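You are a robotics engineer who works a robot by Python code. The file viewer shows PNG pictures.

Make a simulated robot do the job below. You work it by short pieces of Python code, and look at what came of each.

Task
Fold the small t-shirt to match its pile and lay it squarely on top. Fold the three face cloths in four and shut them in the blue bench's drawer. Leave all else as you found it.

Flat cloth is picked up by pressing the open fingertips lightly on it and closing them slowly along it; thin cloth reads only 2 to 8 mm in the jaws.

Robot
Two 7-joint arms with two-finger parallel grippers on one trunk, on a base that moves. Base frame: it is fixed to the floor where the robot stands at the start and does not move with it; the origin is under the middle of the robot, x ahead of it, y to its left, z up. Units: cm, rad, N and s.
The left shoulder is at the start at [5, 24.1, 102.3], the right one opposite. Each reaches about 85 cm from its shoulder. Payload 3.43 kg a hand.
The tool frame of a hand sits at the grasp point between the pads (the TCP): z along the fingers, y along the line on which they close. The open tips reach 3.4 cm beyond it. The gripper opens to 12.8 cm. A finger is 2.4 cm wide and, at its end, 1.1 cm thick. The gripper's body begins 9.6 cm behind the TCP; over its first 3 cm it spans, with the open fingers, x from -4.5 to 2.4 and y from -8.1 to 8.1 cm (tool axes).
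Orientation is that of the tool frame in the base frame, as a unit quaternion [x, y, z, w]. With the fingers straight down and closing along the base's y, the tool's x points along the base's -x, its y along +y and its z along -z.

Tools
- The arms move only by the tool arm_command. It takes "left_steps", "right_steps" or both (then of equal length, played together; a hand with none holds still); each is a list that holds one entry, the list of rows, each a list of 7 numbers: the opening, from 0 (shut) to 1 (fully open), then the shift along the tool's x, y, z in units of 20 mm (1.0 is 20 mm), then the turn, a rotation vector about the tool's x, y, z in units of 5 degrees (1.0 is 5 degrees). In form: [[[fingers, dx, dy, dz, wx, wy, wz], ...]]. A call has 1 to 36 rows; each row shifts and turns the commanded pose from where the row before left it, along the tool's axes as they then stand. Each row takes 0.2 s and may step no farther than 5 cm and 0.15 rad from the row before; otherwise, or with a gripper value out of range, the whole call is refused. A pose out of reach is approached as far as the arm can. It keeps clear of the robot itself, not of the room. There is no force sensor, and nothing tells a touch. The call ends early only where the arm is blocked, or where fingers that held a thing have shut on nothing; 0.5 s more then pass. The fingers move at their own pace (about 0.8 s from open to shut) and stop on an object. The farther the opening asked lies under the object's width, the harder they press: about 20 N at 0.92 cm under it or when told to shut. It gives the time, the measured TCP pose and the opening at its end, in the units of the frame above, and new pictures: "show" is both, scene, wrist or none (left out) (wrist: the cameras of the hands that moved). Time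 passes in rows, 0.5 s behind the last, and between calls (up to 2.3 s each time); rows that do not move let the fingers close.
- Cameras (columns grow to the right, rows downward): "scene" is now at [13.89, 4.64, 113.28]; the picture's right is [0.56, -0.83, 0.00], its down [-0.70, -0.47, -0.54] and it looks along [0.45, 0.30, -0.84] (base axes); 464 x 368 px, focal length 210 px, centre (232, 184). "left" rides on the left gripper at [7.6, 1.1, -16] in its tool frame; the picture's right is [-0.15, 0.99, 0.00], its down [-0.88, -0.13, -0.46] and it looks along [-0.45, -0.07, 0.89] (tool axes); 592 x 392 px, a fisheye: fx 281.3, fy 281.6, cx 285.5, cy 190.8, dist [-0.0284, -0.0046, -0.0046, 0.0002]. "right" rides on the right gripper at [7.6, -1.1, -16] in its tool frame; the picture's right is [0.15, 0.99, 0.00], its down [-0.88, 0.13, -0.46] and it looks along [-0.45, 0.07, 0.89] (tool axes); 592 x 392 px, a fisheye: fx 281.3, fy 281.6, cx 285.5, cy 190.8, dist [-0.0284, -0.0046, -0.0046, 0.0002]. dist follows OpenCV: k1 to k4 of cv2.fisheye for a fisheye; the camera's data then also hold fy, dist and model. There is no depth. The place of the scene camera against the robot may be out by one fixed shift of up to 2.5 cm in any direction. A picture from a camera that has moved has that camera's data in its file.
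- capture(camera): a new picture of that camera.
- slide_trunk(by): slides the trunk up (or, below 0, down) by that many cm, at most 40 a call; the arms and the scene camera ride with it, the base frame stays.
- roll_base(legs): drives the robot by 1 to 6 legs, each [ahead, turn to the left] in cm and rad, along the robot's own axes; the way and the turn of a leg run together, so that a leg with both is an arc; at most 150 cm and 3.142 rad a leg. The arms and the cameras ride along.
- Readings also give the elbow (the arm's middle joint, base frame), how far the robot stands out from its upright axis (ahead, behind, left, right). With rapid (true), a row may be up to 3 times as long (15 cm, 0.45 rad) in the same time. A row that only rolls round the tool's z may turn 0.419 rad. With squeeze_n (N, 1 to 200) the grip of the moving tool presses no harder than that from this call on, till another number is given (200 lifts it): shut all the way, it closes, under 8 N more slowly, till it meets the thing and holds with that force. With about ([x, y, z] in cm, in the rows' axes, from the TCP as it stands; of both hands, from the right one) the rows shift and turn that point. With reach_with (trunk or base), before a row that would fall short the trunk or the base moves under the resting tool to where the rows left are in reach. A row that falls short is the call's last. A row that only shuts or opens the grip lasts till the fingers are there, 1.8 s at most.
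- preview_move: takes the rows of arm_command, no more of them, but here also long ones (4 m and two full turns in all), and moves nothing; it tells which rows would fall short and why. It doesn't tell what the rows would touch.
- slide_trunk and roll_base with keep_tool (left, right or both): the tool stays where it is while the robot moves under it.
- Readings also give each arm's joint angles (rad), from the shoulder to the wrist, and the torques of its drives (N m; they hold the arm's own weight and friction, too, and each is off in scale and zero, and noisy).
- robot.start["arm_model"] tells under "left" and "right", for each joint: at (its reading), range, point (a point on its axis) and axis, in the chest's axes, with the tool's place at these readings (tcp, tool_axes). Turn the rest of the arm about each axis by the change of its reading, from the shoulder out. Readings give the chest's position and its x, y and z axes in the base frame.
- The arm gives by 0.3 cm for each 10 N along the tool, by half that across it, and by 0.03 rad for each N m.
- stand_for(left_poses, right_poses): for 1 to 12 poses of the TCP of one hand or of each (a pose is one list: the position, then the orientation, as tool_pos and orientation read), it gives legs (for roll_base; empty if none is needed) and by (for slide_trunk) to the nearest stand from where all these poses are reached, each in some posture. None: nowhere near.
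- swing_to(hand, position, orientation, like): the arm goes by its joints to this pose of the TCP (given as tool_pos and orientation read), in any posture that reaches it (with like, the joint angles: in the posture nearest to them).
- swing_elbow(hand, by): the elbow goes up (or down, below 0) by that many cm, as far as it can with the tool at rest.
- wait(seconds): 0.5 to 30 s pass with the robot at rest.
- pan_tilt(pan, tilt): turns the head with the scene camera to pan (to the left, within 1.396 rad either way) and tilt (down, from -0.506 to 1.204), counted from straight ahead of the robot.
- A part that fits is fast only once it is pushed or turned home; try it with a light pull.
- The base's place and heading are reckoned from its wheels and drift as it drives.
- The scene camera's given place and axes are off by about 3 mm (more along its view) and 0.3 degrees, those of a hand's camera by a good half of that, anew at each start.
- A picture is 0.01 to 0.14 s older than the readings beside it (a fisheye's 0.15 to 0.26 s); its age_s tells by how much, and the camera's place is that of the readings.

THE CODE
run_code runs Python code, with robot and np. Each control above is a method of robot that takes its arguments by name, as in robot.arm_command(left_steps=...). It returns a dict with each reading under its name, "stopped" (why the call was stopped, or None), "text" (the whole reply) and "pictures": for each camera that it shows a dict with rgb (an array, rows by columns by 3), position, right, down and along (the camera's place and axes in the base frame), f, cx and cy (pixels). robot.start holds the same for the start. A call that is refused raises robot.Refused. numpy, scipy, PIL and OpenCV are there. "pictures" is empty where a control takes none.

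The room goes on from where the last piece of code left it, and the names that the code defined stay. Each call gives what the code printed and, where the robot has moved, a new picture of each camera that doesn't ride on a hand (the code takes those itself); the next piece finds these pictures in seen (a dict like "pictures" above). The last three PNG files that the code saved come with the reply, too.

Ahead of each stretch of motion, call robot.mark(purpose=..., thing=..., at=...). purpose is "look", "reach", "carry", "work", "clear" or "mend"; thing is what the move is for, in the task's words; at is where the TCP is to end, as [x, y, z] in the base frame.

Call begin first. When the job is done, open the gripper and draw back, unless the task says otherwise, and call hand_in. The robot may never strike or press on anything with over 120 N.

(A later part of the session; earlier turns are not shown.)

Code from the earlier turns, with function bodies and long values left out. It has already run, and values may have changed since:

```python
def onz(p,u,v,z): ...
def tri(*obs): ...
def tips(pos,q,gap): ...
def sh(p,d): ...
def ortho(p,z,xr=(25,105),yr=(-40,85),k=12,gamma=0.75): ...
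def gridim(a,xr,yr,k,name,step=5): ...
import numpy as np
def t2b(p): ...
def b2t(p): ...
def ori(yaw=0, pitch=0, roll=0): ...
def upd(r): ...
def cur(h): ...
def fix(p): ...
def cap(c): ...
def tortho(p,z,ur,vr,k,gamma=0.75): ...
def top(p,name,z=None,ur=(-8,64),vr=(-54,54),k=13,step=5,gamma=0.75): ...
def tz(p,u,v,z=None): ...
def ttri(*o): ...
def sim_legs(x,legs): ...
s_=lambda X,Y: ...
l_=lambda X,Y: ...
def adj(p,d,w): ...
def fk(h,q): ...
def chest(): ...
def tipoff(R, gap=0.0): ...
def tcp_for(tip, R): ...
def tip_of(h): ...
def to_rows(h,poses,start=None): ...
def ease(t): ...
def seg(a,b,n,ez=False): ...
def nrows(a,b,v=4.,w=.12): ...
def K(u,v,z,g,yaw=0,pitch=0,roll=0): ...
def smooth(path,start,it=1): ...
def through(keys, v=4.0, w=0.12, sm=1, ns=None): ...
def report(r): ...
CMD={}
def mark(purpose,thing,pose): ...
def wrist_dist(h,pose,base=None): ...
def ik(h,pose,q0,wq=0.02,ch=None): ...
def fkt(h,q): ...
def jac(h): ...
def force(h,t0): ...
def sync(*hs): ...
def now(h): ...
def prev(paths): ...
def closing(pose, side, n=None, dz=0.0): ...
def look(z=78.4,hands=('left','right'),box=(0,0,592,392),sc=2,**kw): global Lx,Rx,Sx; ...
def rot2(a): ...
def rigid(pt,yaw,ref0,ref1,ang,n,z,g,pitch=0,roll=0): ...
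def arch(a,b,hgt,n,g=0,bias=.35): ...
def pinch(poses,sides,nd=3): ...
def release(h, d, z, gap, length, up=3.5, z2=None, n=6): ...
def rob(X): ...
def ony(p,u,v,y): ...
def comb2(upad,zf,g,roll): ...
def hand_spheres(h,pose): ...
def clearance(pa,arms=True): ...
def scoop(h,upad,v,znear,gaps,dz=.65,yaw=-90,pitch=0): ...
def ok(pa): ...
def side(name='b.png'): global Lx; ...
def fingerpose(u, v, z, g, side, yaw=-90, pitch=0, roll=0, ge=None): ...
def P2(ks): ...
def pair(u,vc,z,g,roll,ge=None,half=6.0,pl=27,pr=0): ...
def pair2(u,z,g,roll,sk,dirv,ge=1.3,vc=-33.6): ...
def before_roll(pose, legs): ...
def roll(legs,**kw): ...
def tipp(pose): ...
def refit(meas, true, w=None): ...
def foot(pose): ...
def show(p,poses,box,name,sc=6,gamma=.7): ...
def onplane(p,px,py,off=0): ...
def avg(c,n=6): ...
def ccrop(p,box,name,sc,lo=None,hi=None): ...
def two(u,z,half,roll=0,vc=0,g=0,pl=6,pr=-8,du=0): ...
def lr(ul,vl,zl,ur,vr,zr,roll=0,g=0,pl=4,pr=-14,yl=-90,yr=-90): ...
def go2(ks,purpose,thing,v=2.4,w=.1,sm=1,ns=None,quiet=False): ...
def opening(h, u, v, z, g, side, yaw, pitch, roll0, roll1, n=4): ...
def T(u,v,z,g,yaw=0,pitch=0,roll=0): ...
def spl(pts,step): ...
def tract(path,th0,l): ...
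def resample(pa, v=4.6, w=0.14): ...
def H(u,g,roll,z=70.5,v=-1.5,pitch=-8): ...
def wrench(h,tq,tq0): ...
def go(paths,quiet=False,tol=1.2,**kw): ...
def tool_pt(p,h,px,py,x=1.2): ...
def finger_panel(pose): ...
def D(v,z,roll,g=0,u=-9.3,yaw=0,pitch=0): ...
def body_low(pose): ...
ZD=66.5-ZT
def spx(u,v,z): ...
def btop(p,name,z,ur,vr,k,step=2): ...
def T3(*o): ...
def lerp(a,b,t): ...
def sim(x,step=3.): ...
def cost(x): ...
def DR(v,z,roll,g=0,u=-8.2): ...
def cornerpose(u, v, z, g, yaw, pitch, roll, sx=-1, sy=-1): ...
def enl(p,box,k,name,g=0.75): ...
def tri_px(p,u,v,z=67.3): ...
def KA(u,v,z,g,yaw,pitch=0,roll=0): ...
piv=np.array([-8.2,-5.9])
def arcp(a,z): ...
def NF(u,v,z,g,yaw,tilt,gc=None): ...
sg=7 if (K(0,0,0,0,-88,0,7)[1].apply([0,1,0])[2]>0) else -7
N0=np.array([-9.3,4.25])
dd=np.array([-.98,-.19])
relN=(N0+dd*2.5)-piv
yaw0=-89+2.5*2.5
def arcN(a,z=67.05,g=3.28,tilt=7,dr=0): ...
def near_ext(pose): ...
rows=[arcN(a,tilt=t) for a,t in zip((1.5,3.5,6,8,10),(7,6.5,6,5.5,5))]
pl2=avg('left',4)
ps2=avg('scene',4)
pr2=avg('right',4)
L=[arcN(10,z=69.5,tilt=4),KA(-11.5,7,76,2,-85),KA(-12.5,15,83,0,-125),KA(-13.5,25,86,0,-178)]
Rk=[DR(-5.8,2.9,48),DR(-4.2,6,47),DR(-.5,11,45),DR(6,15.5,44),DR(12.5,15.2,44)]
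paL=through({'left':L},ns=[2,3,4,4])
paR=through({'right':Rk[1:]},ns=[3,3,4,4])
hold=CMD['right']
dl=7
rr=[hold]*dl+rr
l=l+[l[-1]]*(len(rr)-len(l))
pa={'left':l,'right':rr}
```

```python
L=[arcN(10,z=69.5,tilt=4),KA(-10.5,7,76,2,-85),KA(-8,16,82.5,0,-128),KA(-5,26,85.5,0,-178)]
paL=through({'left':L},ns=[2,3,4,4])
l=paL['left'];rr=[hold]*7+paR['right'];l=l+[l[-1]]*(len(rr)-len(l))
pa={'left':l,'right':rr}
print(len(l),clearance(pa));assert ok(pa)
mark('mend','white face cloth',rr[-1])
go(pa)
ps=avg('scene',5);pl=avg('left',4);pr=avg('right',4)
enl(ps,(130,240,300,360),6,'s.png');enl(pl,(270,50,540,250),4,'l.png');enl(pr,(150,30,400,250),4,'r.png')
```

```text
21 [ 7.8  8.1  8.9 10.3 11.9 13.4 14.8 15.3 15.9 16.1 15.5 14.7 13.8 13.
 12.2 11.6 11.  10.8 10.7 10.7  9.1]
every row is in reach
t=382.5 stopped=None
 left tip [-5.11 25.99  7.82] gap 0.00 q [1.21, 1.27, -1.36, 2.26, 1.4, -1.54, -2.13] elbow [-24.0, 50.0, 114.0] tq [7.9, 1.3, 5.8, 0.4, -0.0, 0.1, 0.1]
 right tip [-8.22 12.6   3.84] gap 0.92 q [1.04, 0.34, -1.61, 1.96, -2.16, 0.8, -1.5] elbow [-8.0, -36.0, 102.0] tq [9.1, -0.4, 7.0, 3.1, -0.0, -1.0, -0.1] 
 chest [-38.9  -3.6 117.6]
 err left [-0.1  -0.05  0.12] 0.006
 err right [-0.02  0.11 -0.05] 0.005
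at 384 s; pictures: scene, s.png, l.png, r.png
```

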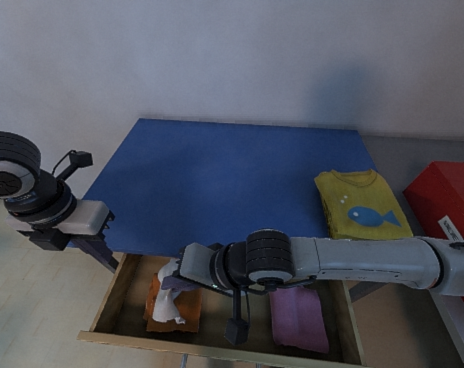

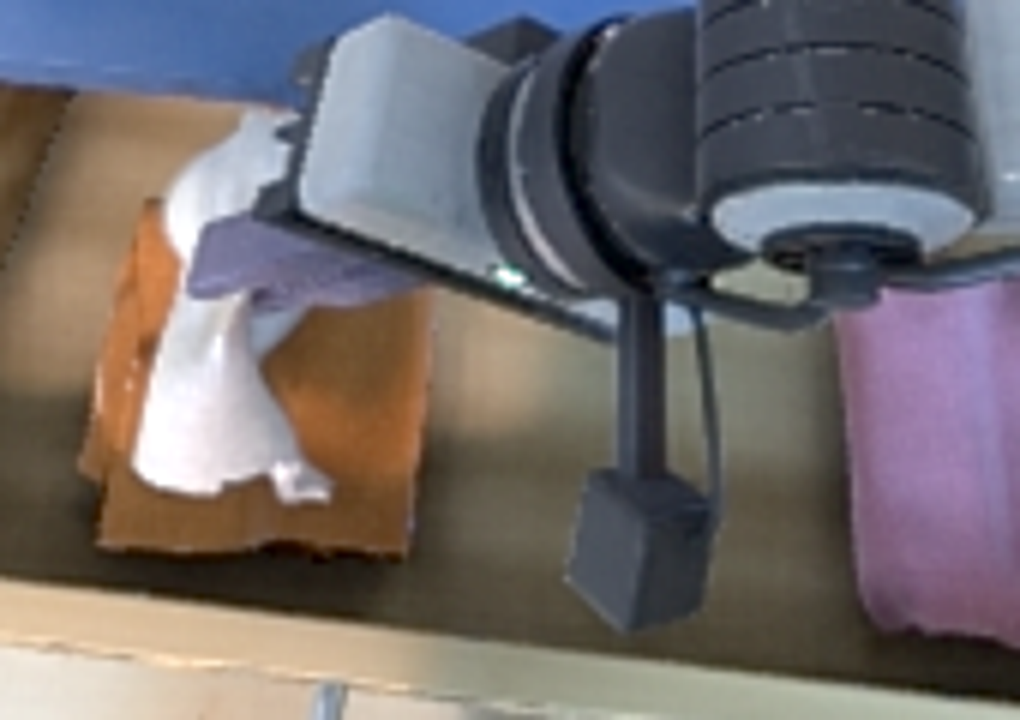

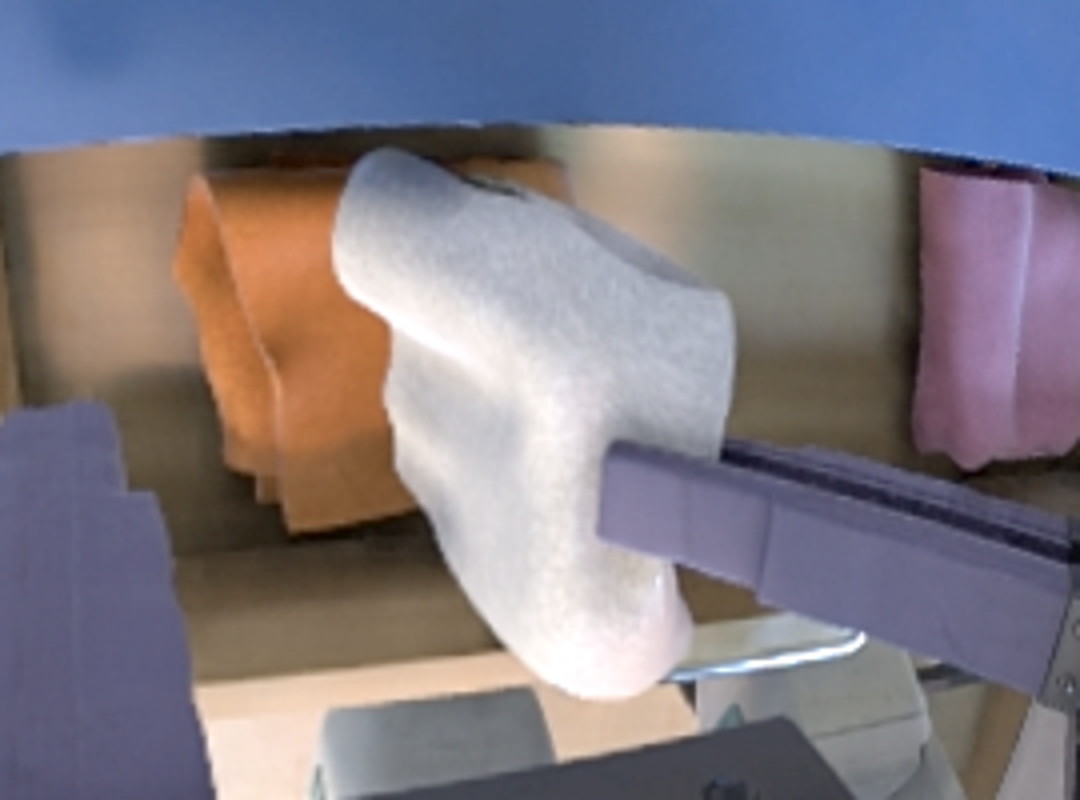

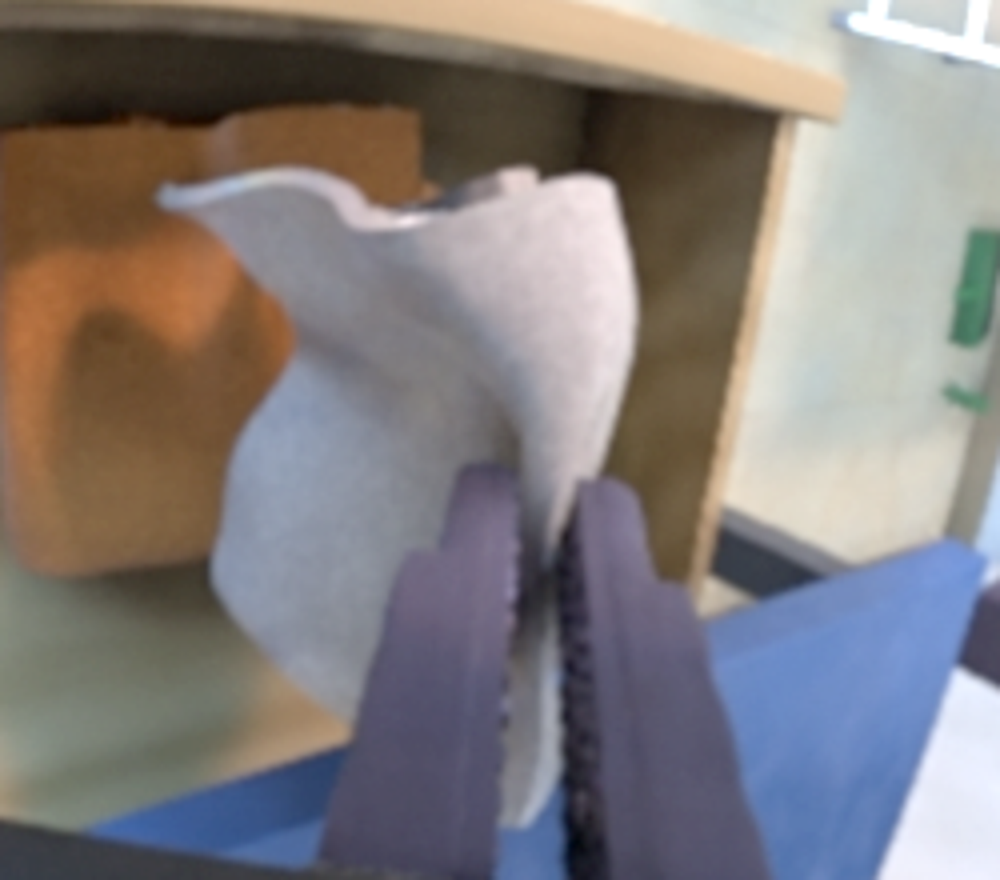

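```python
keys=[DR(16.3,13.8,44),DR(16.6,11.7,45),DR(14,11.0,46),DR(10.5,11.0,47),DR(7.5,11.0,48)]
pa=through({'right':keys},ns=[3,2,2,2,2])
print(clearance(pa));assert ok(pa)
mark('mend','white face cloth',keys[-1])
go(pa)
ps=avg('scene',5);pl=avg('left',4);pr=avg('right',4)
enl(ps,(130,240,300,360),6,'s.png');enl(pl,(270,50,540,250),4,'l.png');enl(pr,(150,30,400,250),4,'r.png')
```

```text
[ 8.   7.   6.4  6.7  7.5  8.7 10.1 11.7 13.3 14.8 16.3]
every row is in reach
t=387.2 stopped=None
 left tip [-5.11 25.98  7.81] gap 0.00 q [1.21, 1.27, -1.36, 2.26, 1.4, -1.54, -2.13] elbow [-24.0, 50.0, 114.0] tq [8.2, 1.2, 5.9, 0.6, 0.0, 0.0, 0.0]
 right tip [-8.27  7.55 -0.35] gap 0.92 q [0.96, 0.53, -1.68, 1.97, -2.16, 0.58, -1.66] elbow [-11.0, -42.0, 102.0] tq [9.4, -1.2, 6.0, 3.5, 0.1, -1.1, -0.1] 
 chest [-38.9  -3.6 117.6]
 err right [-0.08  0.05 -0.04] 0.005
at 388 s; pictures: scene, s.png, l.png, r.png
```

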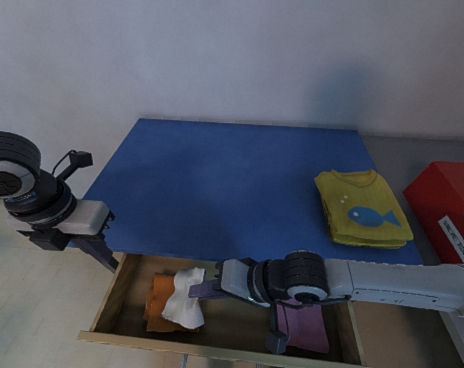

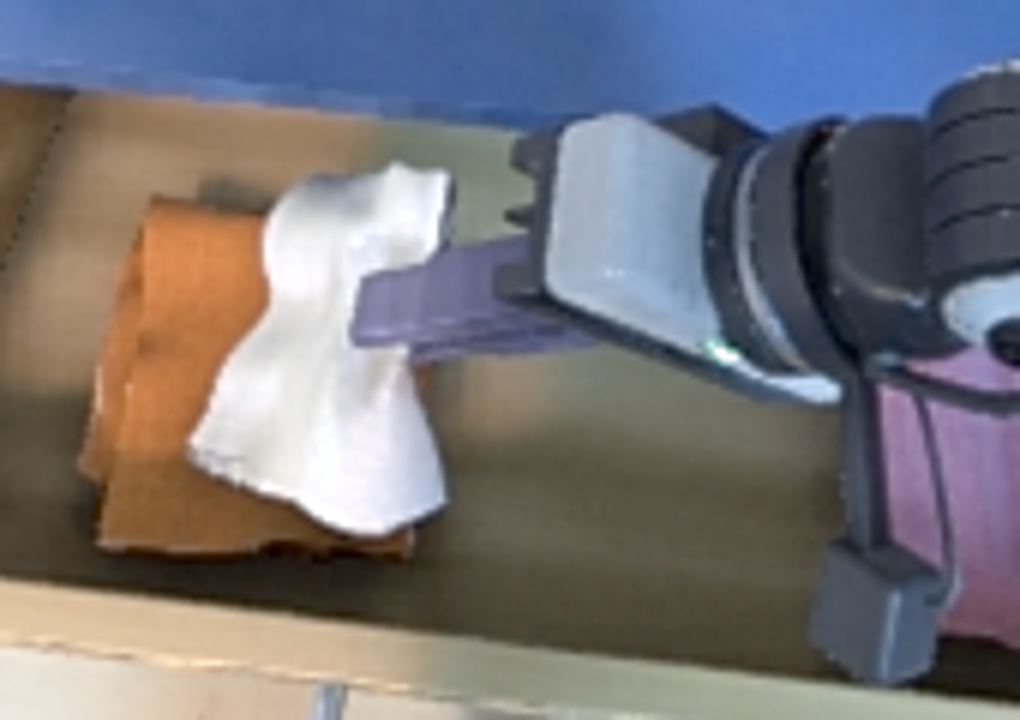

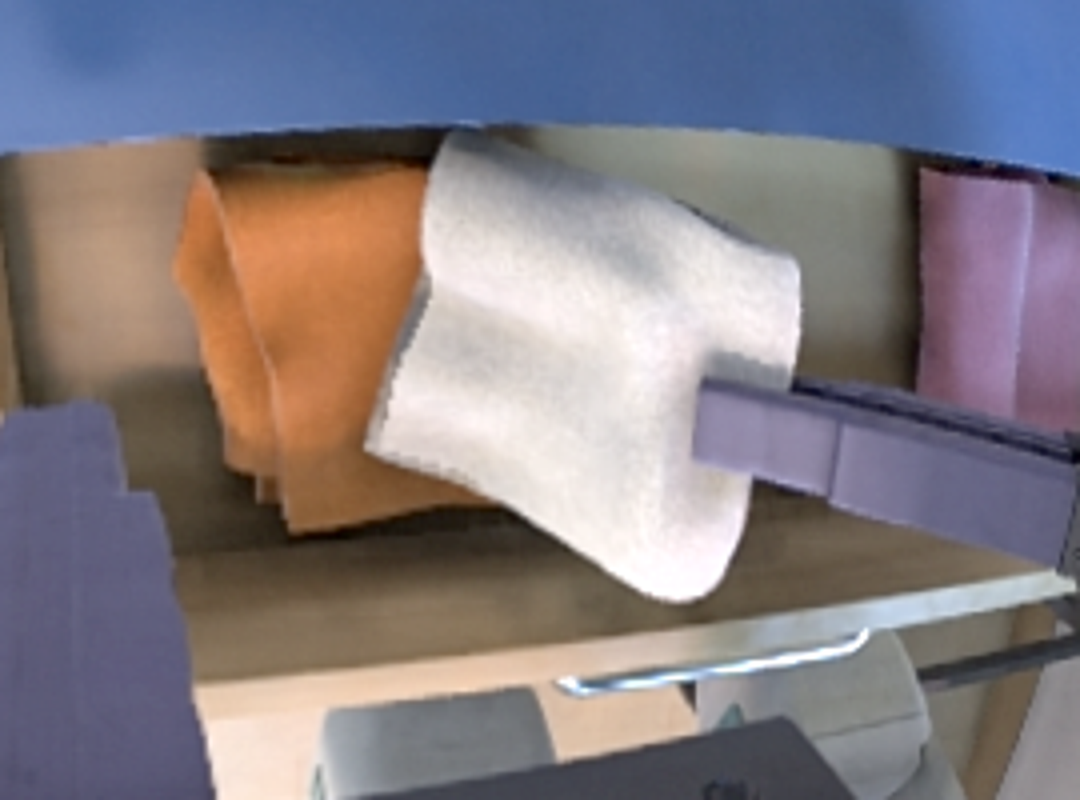

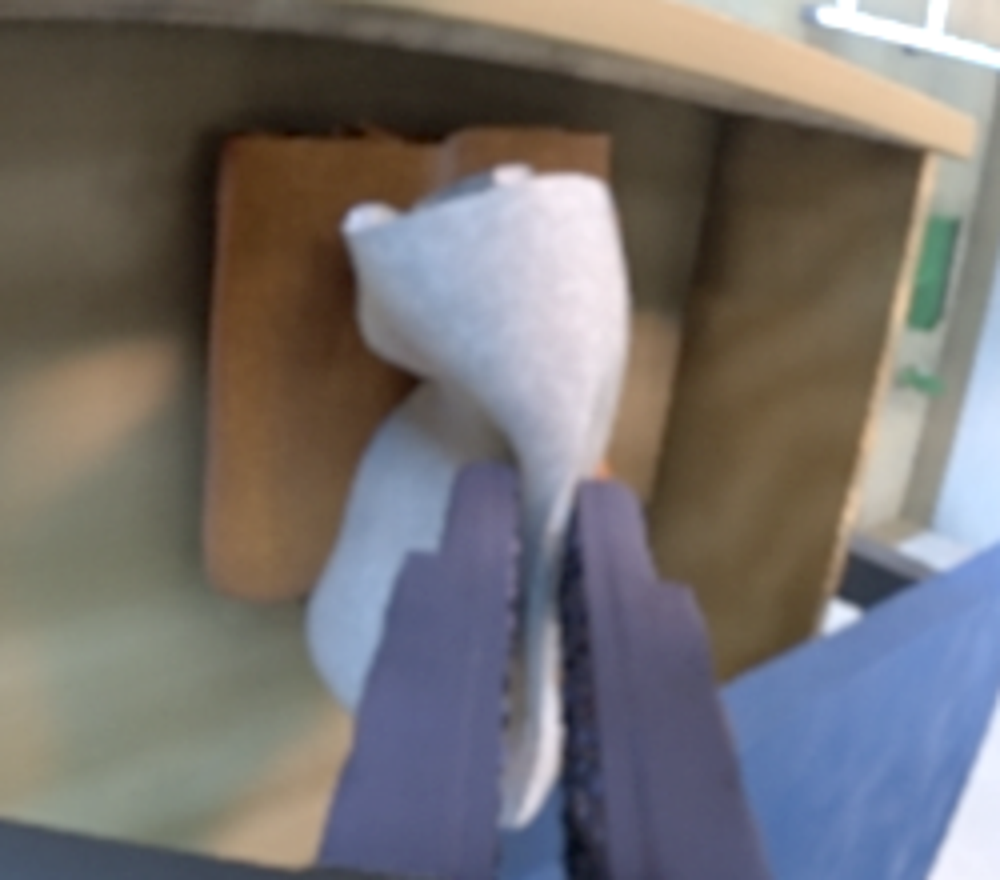

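```python
keys=[DR(4,10.5,48),DR(.5,9.5,48),DR(-2.8,7.8,48),DR(-5.0,5.6,48)]
pa=through({'right':keys},ns=[2,2,2,2])
assert ok(pa)
mark('mend','white face cloth',keys[-1])
go(pa)
ps=avg('scene',5);pl=avg('left',4);pr=avg('right',4)
btop(ps,'s.png',67.3,(-19,3),(-14,22),28);enl(pl,(270,50,540,250),4,'l.png');enl(pr,(150,30,400,250),4,'r.png')
```

```text
every row is in reach
t=389.9 stopped=None
 left tip [-5.11 25.97  7.81] gap 0.00 q [1.21, 1.27, -1.36, 2.26, 1.4, -1.54, -2.13] elbow [-23.0, 50.0, 114.0] tq [7.8, 1.1, 6.1, 0.5, 0.0, 0.1, 0.0]
 right tip [-8.27 -5.01 -5.82] gap 0.92 q [1.01, 0.85, -1.9, 1.94, -1.64, 0.3, -2.33] elbow [-16.0, -50.0, 106.0] tq [7.0, 1.4, 5.4, 3.0, 0.2, -0.8, -0.1] 
 chest [-38.9  -3.6 117.6]
 err right [-0.07 -0.02 -0.12] 0.002
at 390 s; pictures: scene, s.png, l.png, r.png
```

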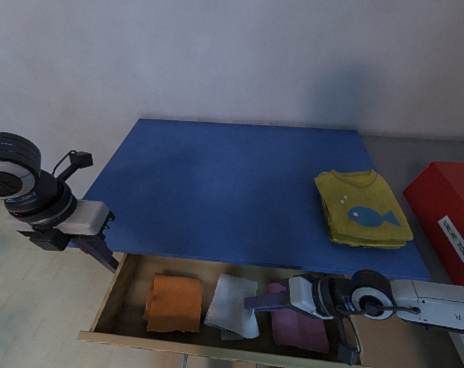

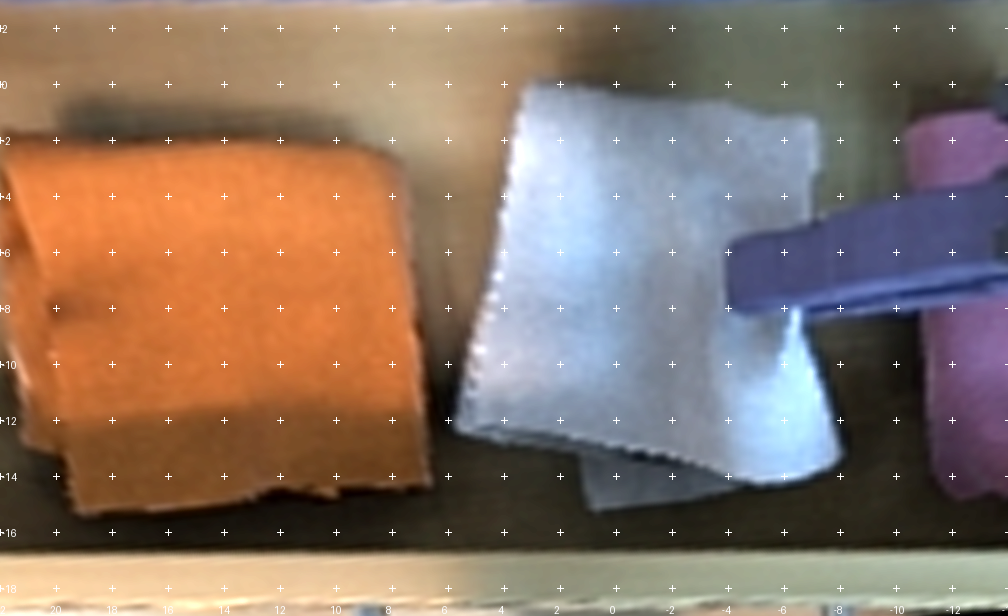

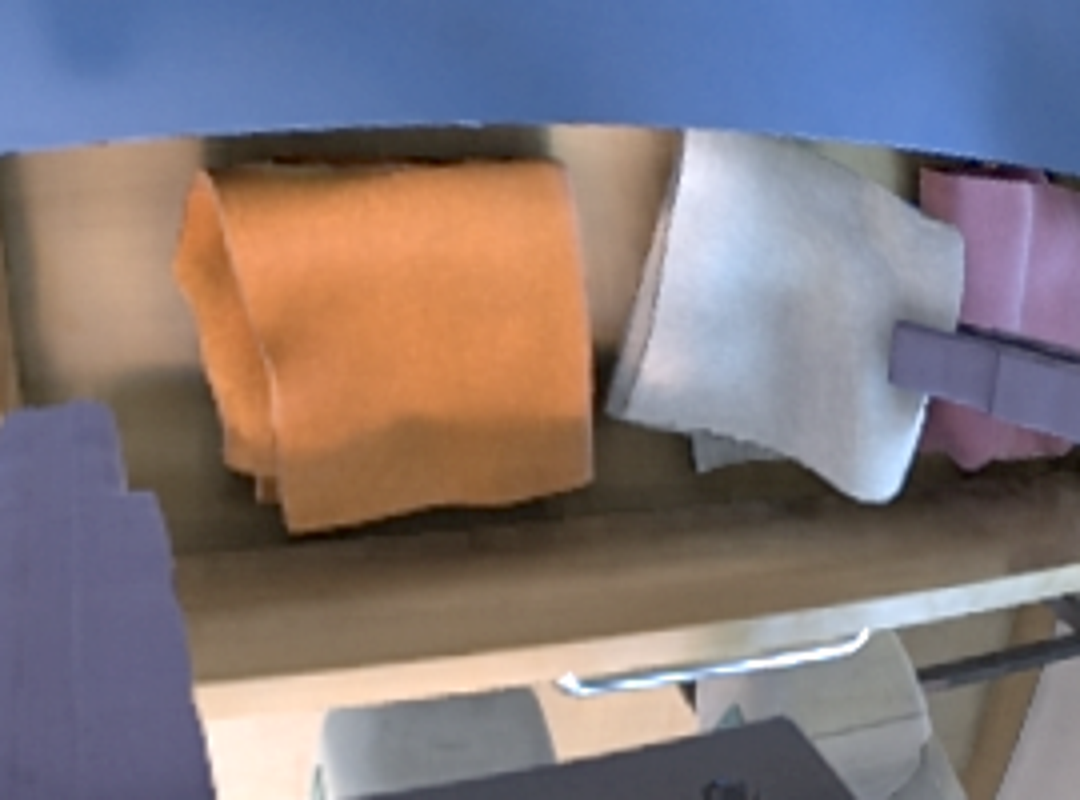

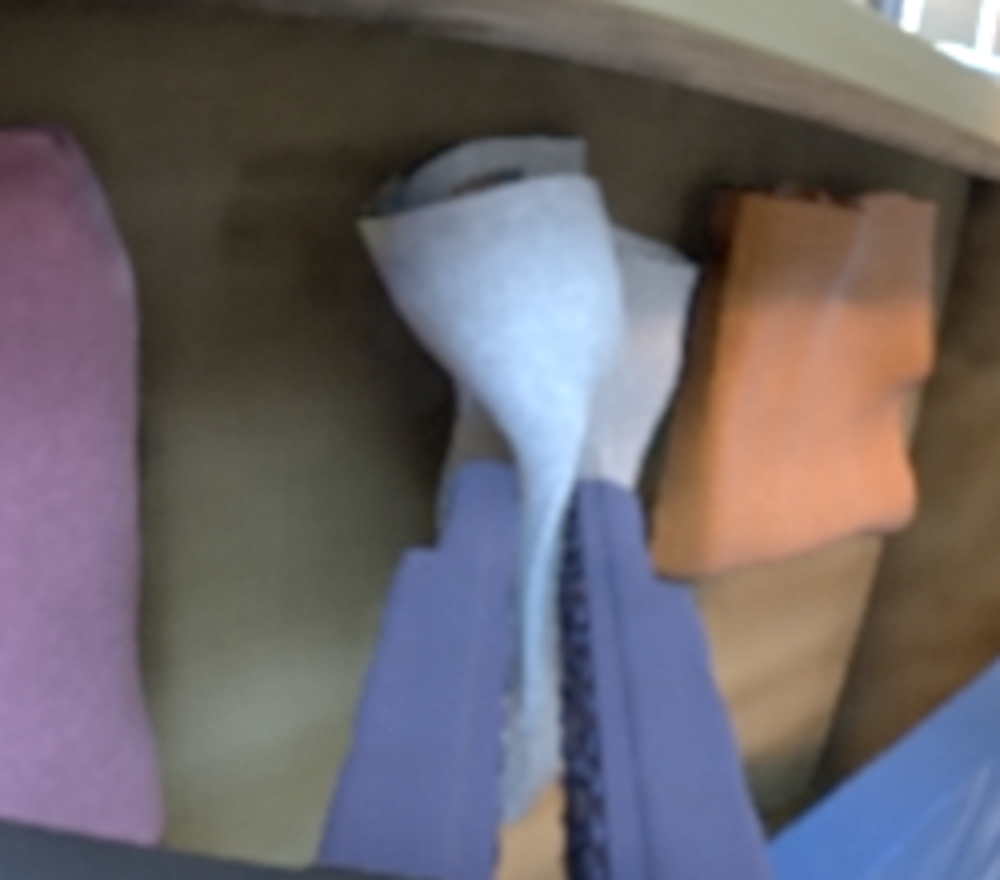

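```python
print(robot.start['arm_model']['right'].keys() if isinstance(robot.start['arm_model']['right'],dict) else type(robot.start['arm_model']['right']))
try: print([j['range'] for j in robot.start['arm_model']['right']['joints']])
except Exception as e: print(e)
def DY(v,z,lean,yaw,u=-8.2,g=0):
    # hand leans to the right by lean (deg), turned by yaw about its own axis
    from scipy.spatial.transform import Rotation as Ro
    p,R,_=K(u,v,ZD+z,g,0,0,lean);tip=p+R.apply([0,0,3.4]);R2=R*Ro.from_rotvec([0,0,-np.radians(yaw)])
    return (tip-R2.apply([0,0,3.4]),R2,g)
for s in (1,-1):
    keys=[DY(-2,11,38,s*5),DY(0,15,15,s*45),DY(1.5,15.5,5,s*100),DY(3.5,15,18,s*155),DY(5.5,13.4,38,s*180),DY(6.3,11.7,41,s*180),DY(6.0,10.4,42,s*180),DY(.9,8.6,43,s*180),DY(-4.3,4.7,44,s*180),DY(-6.2,1.9,44,s*180)]
    pa=through({'right':keys},ns=[3,3,3,3,3,1,1,3,3,2])
    print(s,len(pa['right']),ok(pa),clearance(pa).min())
    print([b2t(q[0]+q[1].apply([7.6,-1.1,-16])).round(1).tolist() for q in pa['right'][::5]+pa['right'][-1:]])
```

```text
dict_keys(['at', 'range', 'point', 'axis', 'slides', 'tcp', 'tool_axes'])
'joints'
right hand would fall short: row 10, 11, 12, 13, 14, 15, 16, 17, 18, 19, 20, 21, 22 (row 10: joint 7 at its end (1 is at the shoulder); short by 0.2 cm and 0.14 rad; another posture of the arm reaches the last pose; with reach_with the robot looks for a place from which the rows are in reach)
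1 43 False 10.1
[[-15.7, -18.6, 86.8], [-14.3, -13.8, 94.6], [-12.0, -10.9, 98.8], [-7.9, -9.4, 99.9], [-4.6, -7.3, 100.3], [-1.8, -5.6, 99.5], [-0.8, -5.3, 97.3], [-0.6, -8.0, 91.4], [-0.6, -16.8, 85.9], [-0.6, -18.9, 83.1]]
every row is in reach
-1 43 True 7.1
[[-15.9, -18.2, 87.1], [-16.2, -8.5, 96.9], [-14.0, 0.6, 101.6], [-10.7, 5.5, 102.0], [-6.0, 6.7, 102.1], [-2.5, 3.3, 101.7], [-0.6, -2.8, 98.4], [-0.6, -8.0, 91.4], [-0.6, -16.8, 85.9], [-0.6, -18.9, 83.1]]
at 390 s; pictures: scene
```

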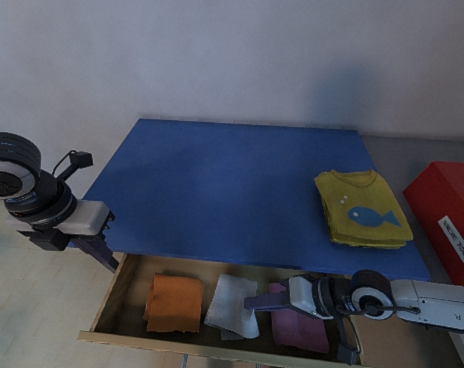

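```python
s=-1
keys=[DY(-2,11,38,s*5,-8.4),DY(0,15,17,s*45,-8.6),DY(1,15.5,8,s*100,-8.6),DY(2.5,15,20,s*155,-8.5),DY(4.6,13.3,42,s*180,-8.3)]
pa=through({'right':keys},ns=[3,3,3,3,3])
print(len(pa['right']),clearance(pa).min());assert ok(pa)
mark('mend','white face cloth',keys[-1])
go(pa)
ps=avg('scene',5);pl=avg('left',4);pr=avg('right',4)
enl(ps,(130,240,300,360),6,'s.png');enl(pl,(270,50,540,250),4,'l.png');enl(pr,(170,30,450,250),4,'r.png')
```

```text
33 8.8
every row is in reach
t=396.9 stopped=None
 left tip [-5.11 25.97  7.81] gap 0.00 q [1.21, 1.27, -1.36, 2.26, 1.4, -1.54, -2.13] elbow [-24.0, 50.0, 114.0] tq [8.0, 1.3, 6.1, 0.3, -0.0, 0.0, 0.1]
 right tip [-8.28  4.57  1.99] gap 0.90 q [0.6, 0.52, -1.17, 2.08, -2.17, 1.08, 1.26] elbow [-18.0, -42.0, 95.0] tq [7.5, -0.2, 5.1, 3.7, 0.2, -0.8, -0.0] 
 chest [-38.9  -3.6 117.6]
 err right [ 0.02 -0.02  0.  ] 0.005
at 398 s; pictures: scene, s.png, l.png, r.png
```

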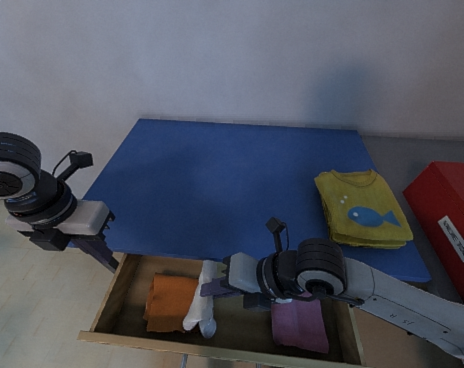

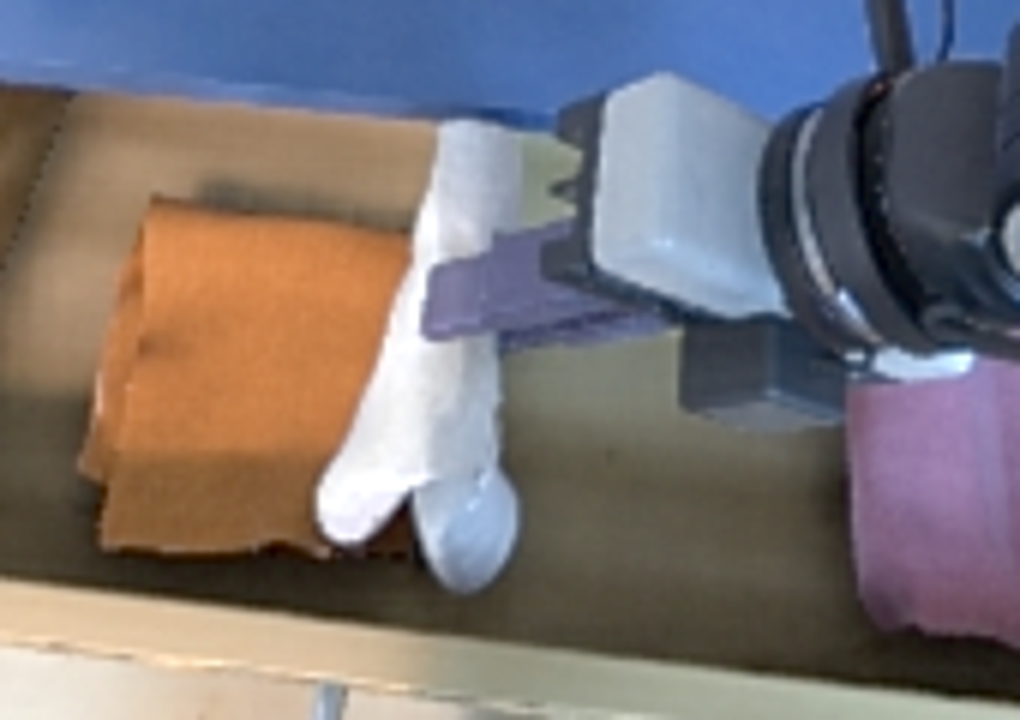

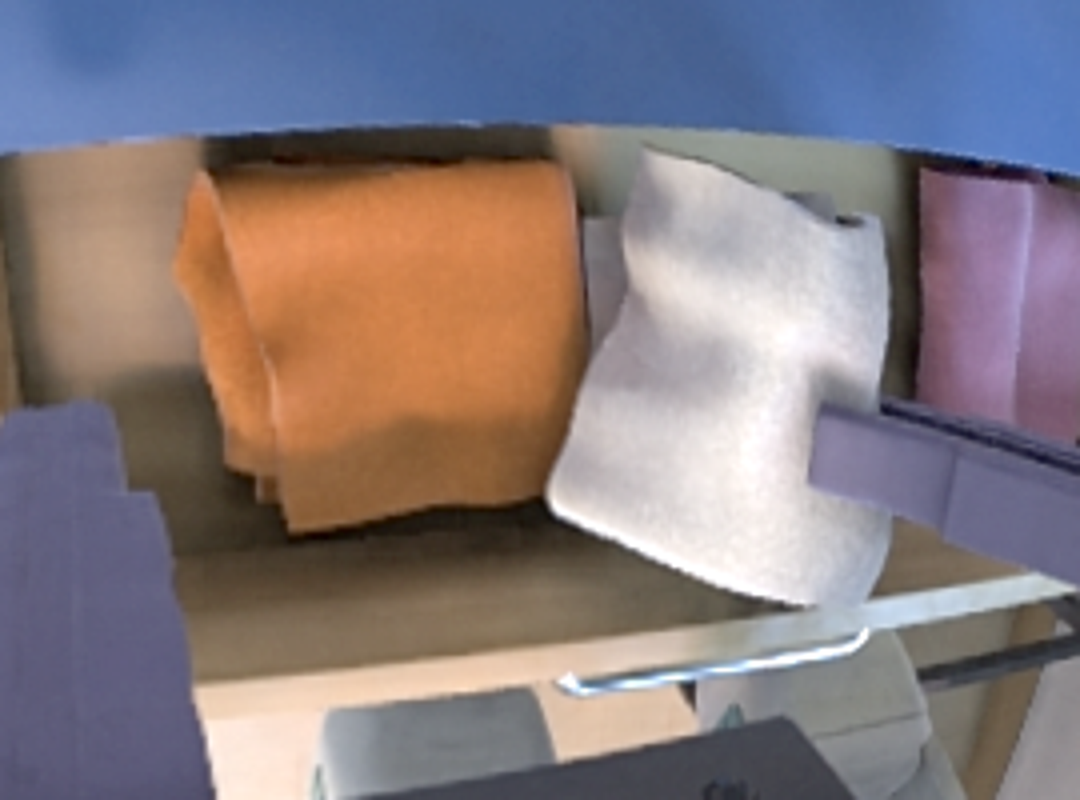

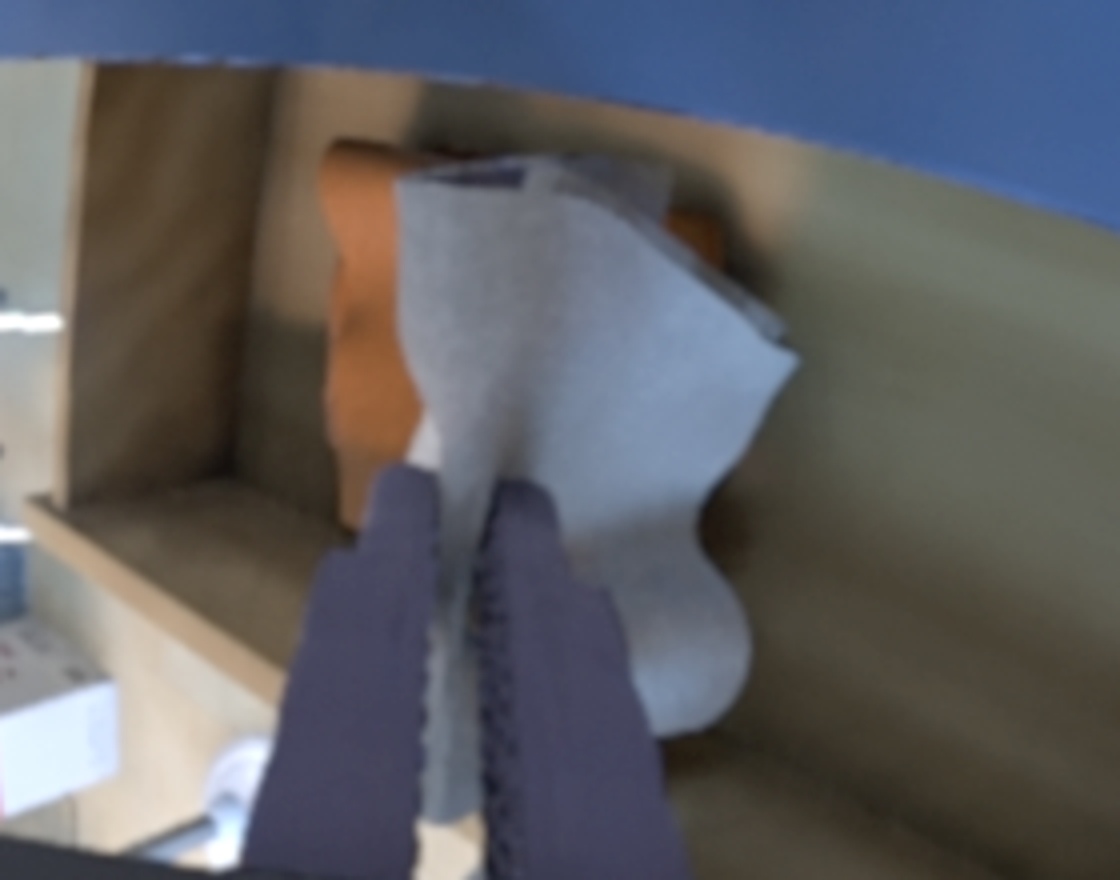

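```python
keys=[DY(6.0,12.0,43,-180,-8.2),DY(5.6,10.9,44,-180),DY(3.5,10.1,45,-180),DY(.7,8.9,46,-180),DY(-2.1,7,47,-180),DY(-4.4,4.8,47,-180),DY(-5.9,2.9,47,-180)]
pa=through({'right':keys},ns=[2,1,2,2,2,2,2])
assert ok(pa)
print(body_low(keys[-1]))
mark('mend','white face cloth',keys[-1])
go(pa)
ps=avg('scene',6);pl=avg('left',4);pr=avg('right',4)
btop(ps,'s.png',67.3,(-19,3),(-14,10),40);btop(pl,'l.png',67.3,(-19,3),(-14,10),40);enl(pr,(170,30,450,250),4,'r.png')
```

```text
every row is in reach
[-12.7 -20.9  72.3]
t=401.1 stopped=None
 left tip [-5.11 25.97  7.81] gap 0.00 q [1.21, 1.27, -1.36, 2.26, 1.4, -1.54, -2.13] elbow [-24.0, 50.0, 114.0] tq [7.7, 1.3, 5.8, 0.4, -0.0, 0.1, 0.0]
 right tip [-8.22 -5.88 -8.45] gap 0.89 q [0.41, 0.83, -1.19, 1.88, -1.79, 0.67, 0.64] elbow [-24.0, -49.0, 97.0] tq [6.0, 3.8, 4.6, 3.6, 0.5, -0.7, -0.0] 
 chest [-38.9  -3.6 117.5]
 err right [-0.04  0.02 -0.04] 0.005
at 401 s; pictures: scene, s.png, l.png, r.png
```

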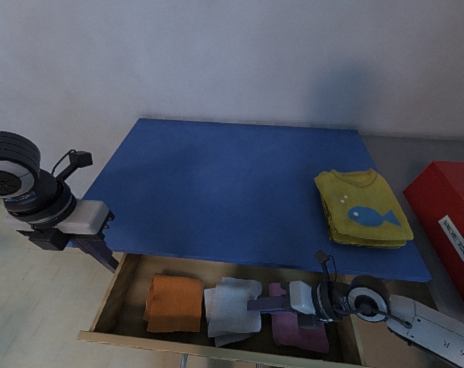

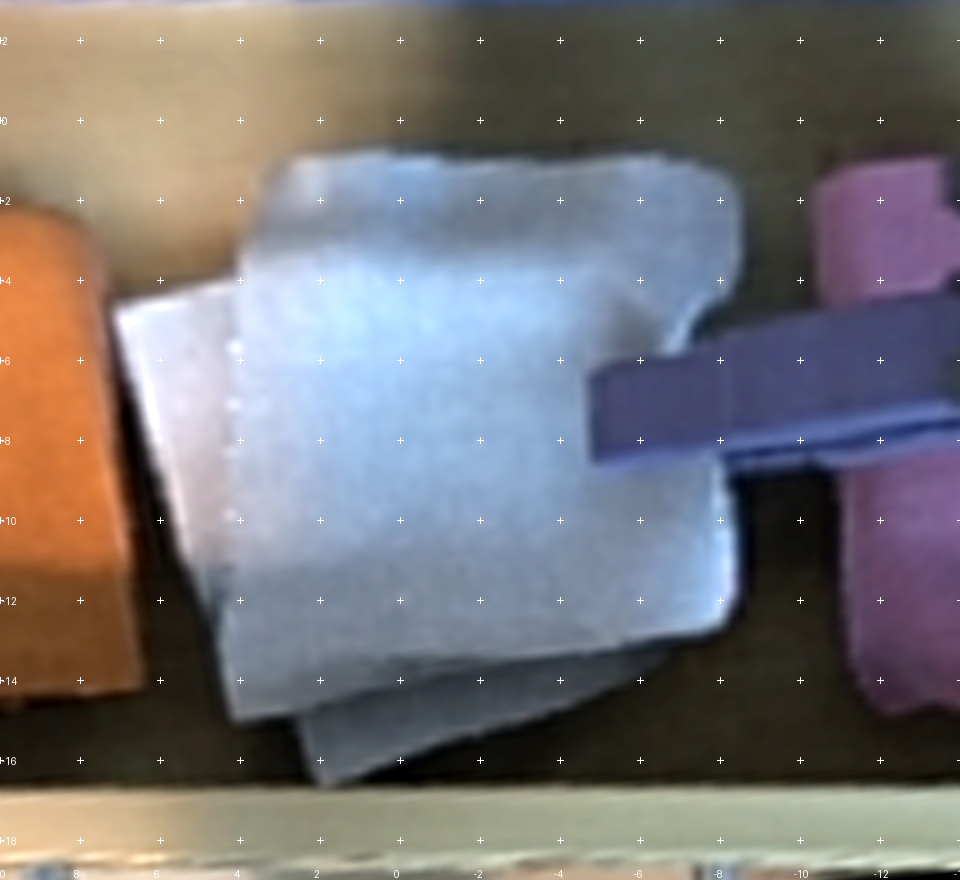

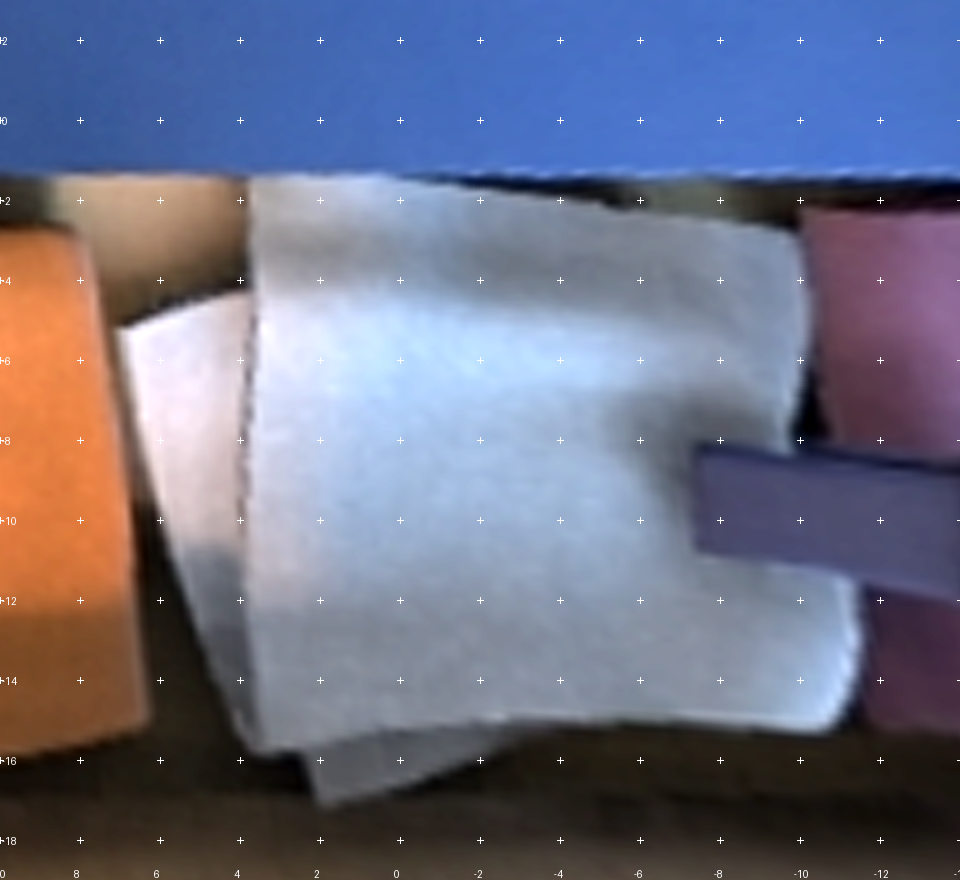

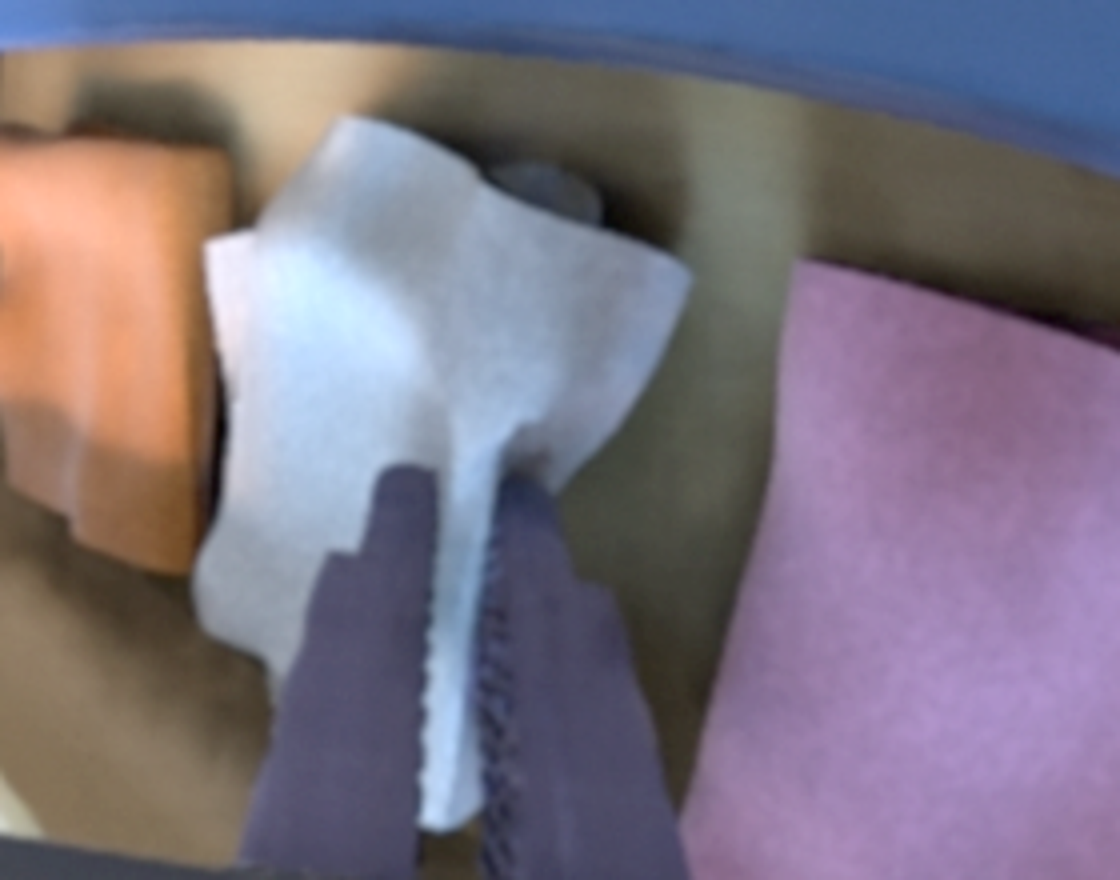

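```python
pr=avg('right',8)
btop(pr,'t.png',66.9,(-15,4),(-14,10),40)
enl(pr,(240,45,360,125),9,'r.png',g=0.55)
print(b2t(np.array(pr['position'])))
```

```text
[ -0.62199862 -19.30032019  83.43      ]
at 401 s; pictures: t.png, r.png
```

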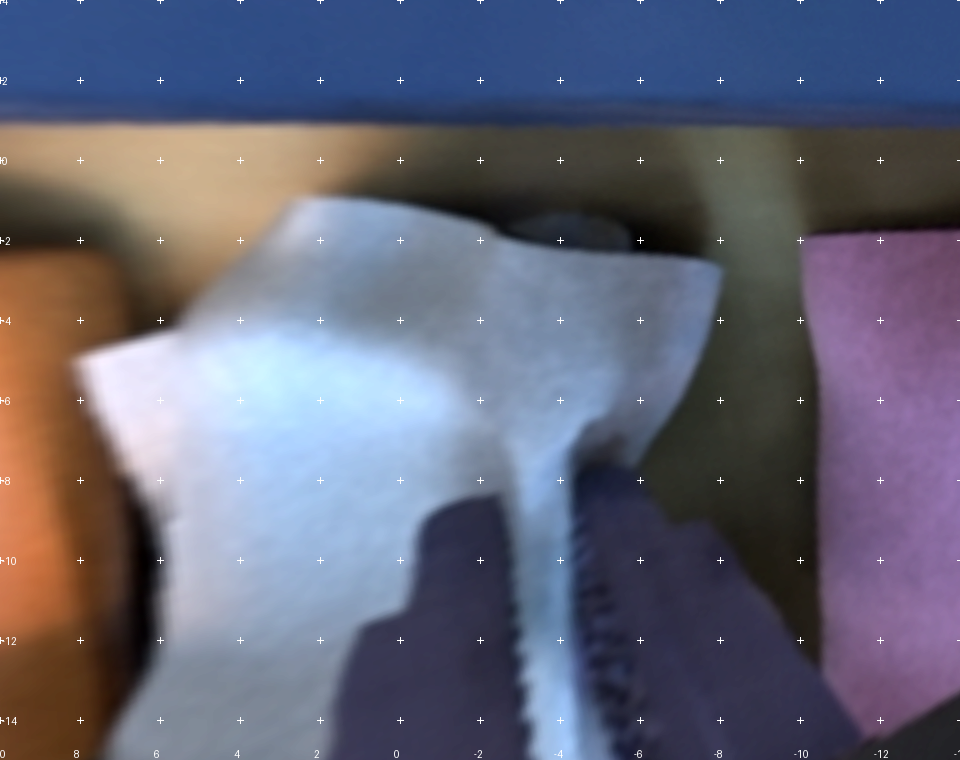

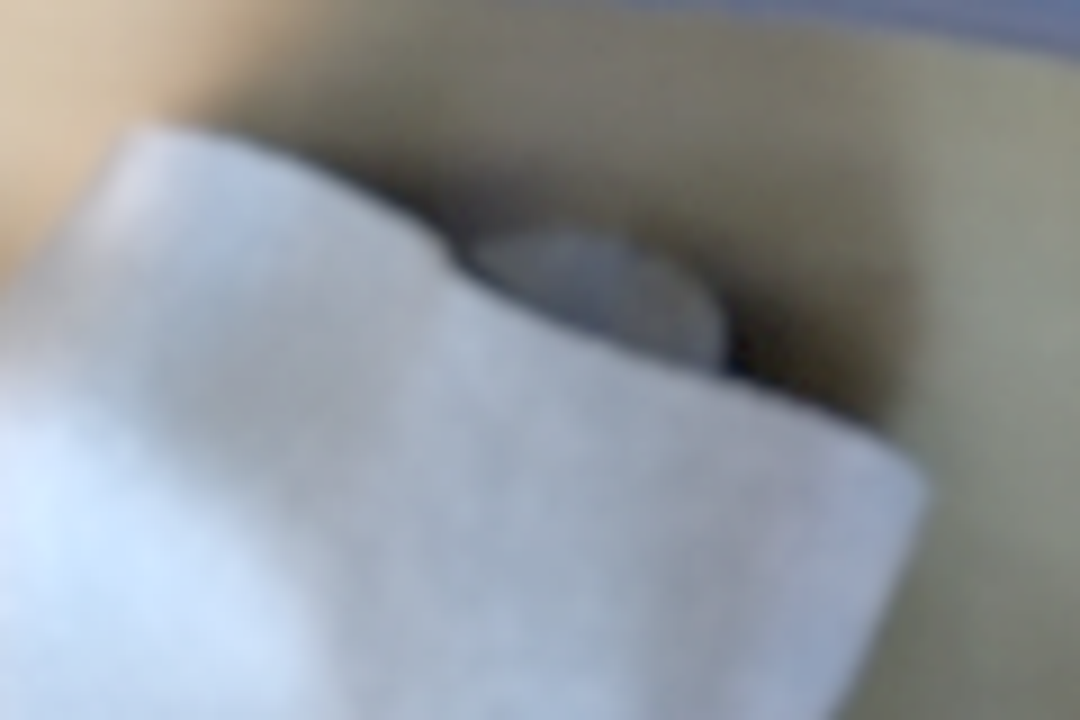

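```python
e=DY(-5.8,1.85,47,-180);up=e[1].apply([0,1,0]);up=up*np.sign(up[2])
rel=[DY(-5.85,2.3,47,-180),e]+[(e[0]+up*(g-.85)/2,e[1],g) for g in (1.8,2.7,3.5)]
e2=rel[-1];t0=b2t(e2[0]+e2[1].apply([0,0,3.4]));print(t0)
z0=t0[2]-66.5;v0=t0[1]
for pt in (10,-10):
    q=KA(-1,1,70,3,188,pt);print(pt,(b2t(q[0])-b2t(q[0]+q[1].apply([0,0,3.4]))).round(2))
out=[DY(v0-1.0,z0+.3,46,-180,g=3.5),DY(v0-2.6,z0+1.5,44,-180,g=3.5),DY(v0-3.9,z0+3.6,38,-180,g=3.5),DY(v0-3.2,z0+6.0,26,-180,-7.5,g=3.4)]
pa={'right':rel+through({'right':out},ns=[1,2,2,2])['right']} if False else None
mark('clear','white face cloth',out[-1])
seq=rel+[out[0]]
for a,b in zip(out[:-1],out[1:]):seq+=[lerp(a,b,.5),b]
print(ok({'right':seq}))
for q in seq:print(tipp(q),body_low(q))
```

```text
[-8.2        -4.89635217 69.31904365]
10 [0.58 0.08 3.35]
-10 [-0.58 -0.08  3.35]
Traceback (most recent call last):
  File "code180", line 11, in <module>
    for a,b in zip(out[:-1],out[1:]):seq+=[lerp(a,b,.5),b]
                                           ~~~~^^^^^^^^
  File "code132", line 1, in lerp
    def lerp(a,b,t): return a+(b-a)*t
                               ~^~
TypeError: unsupported operand type(s) for -: 'tuple' and 'tuple'
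at 401 s; pictures: none, as the robot has not moved
```

```python
assert ok({'right':rel})
mark('clear','white face cloth',out[-1])
go({'right':rel})
keys=out+[KA(-5.0,-4,74.5,3.2,184,-6,-10),KA(-3.2,-1.0,72.8,3.2,188,-10,0)]
print([ (keys[i][1].inv()*keys[i+1][1]).magnitude().round(2) for i in range(len(keys)-1)])
pa=through({'right':keys},ns=[1,2,2,2,3,3])
print(ok(pa))
for q in pa['right']:print(tipp(q),body_low(q))
ps=avg('scene',5);btop(ps,'s.png',67.3,(-19,3),(-14,10),40)
```

```text
every row is in reach
t=402.4 stopped=None
 left tip [-5.1  25.95  7.81] gap 0.00 q [1.21, 1.27, -1.36, 2.26, 1.4, -1.54, -2.13] elbow [-23.0, 50.0, 114.0] tq [8.1, 1.8, 6.0, 0.6, 0.0, 0.1, 0.0]
 right tip [-8.28 -4.81 -8.46] gap 3.46 q [0.41, 0.8, -1.19, 1.87, -1.82, 0.67, 0.66] elbow [-24.0, -49.0, 97.0] tq [6.4, 2.8, 4.4, 4.0, 0.3, -0.6, -0.1] 
 chest [-38.9  -3.6 117.5]
 err right [-0.09  0.07  0.01] 0.002
Traceback (most recent call last):
  File "code181", line 5, in <module>
    print([ (keys[i][1].inv()*keys[i+1][1]).magnitude().round(2) for i in range(len(keys)-1)])
            ^^^^^^^^^^^^^^^^^^^^^^^^^^^^^^^^^^^^^^^^^^^^^^^^^
AttributeError: 'float' object has no attribute 'round'
at 402 s; pictures: scene
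```

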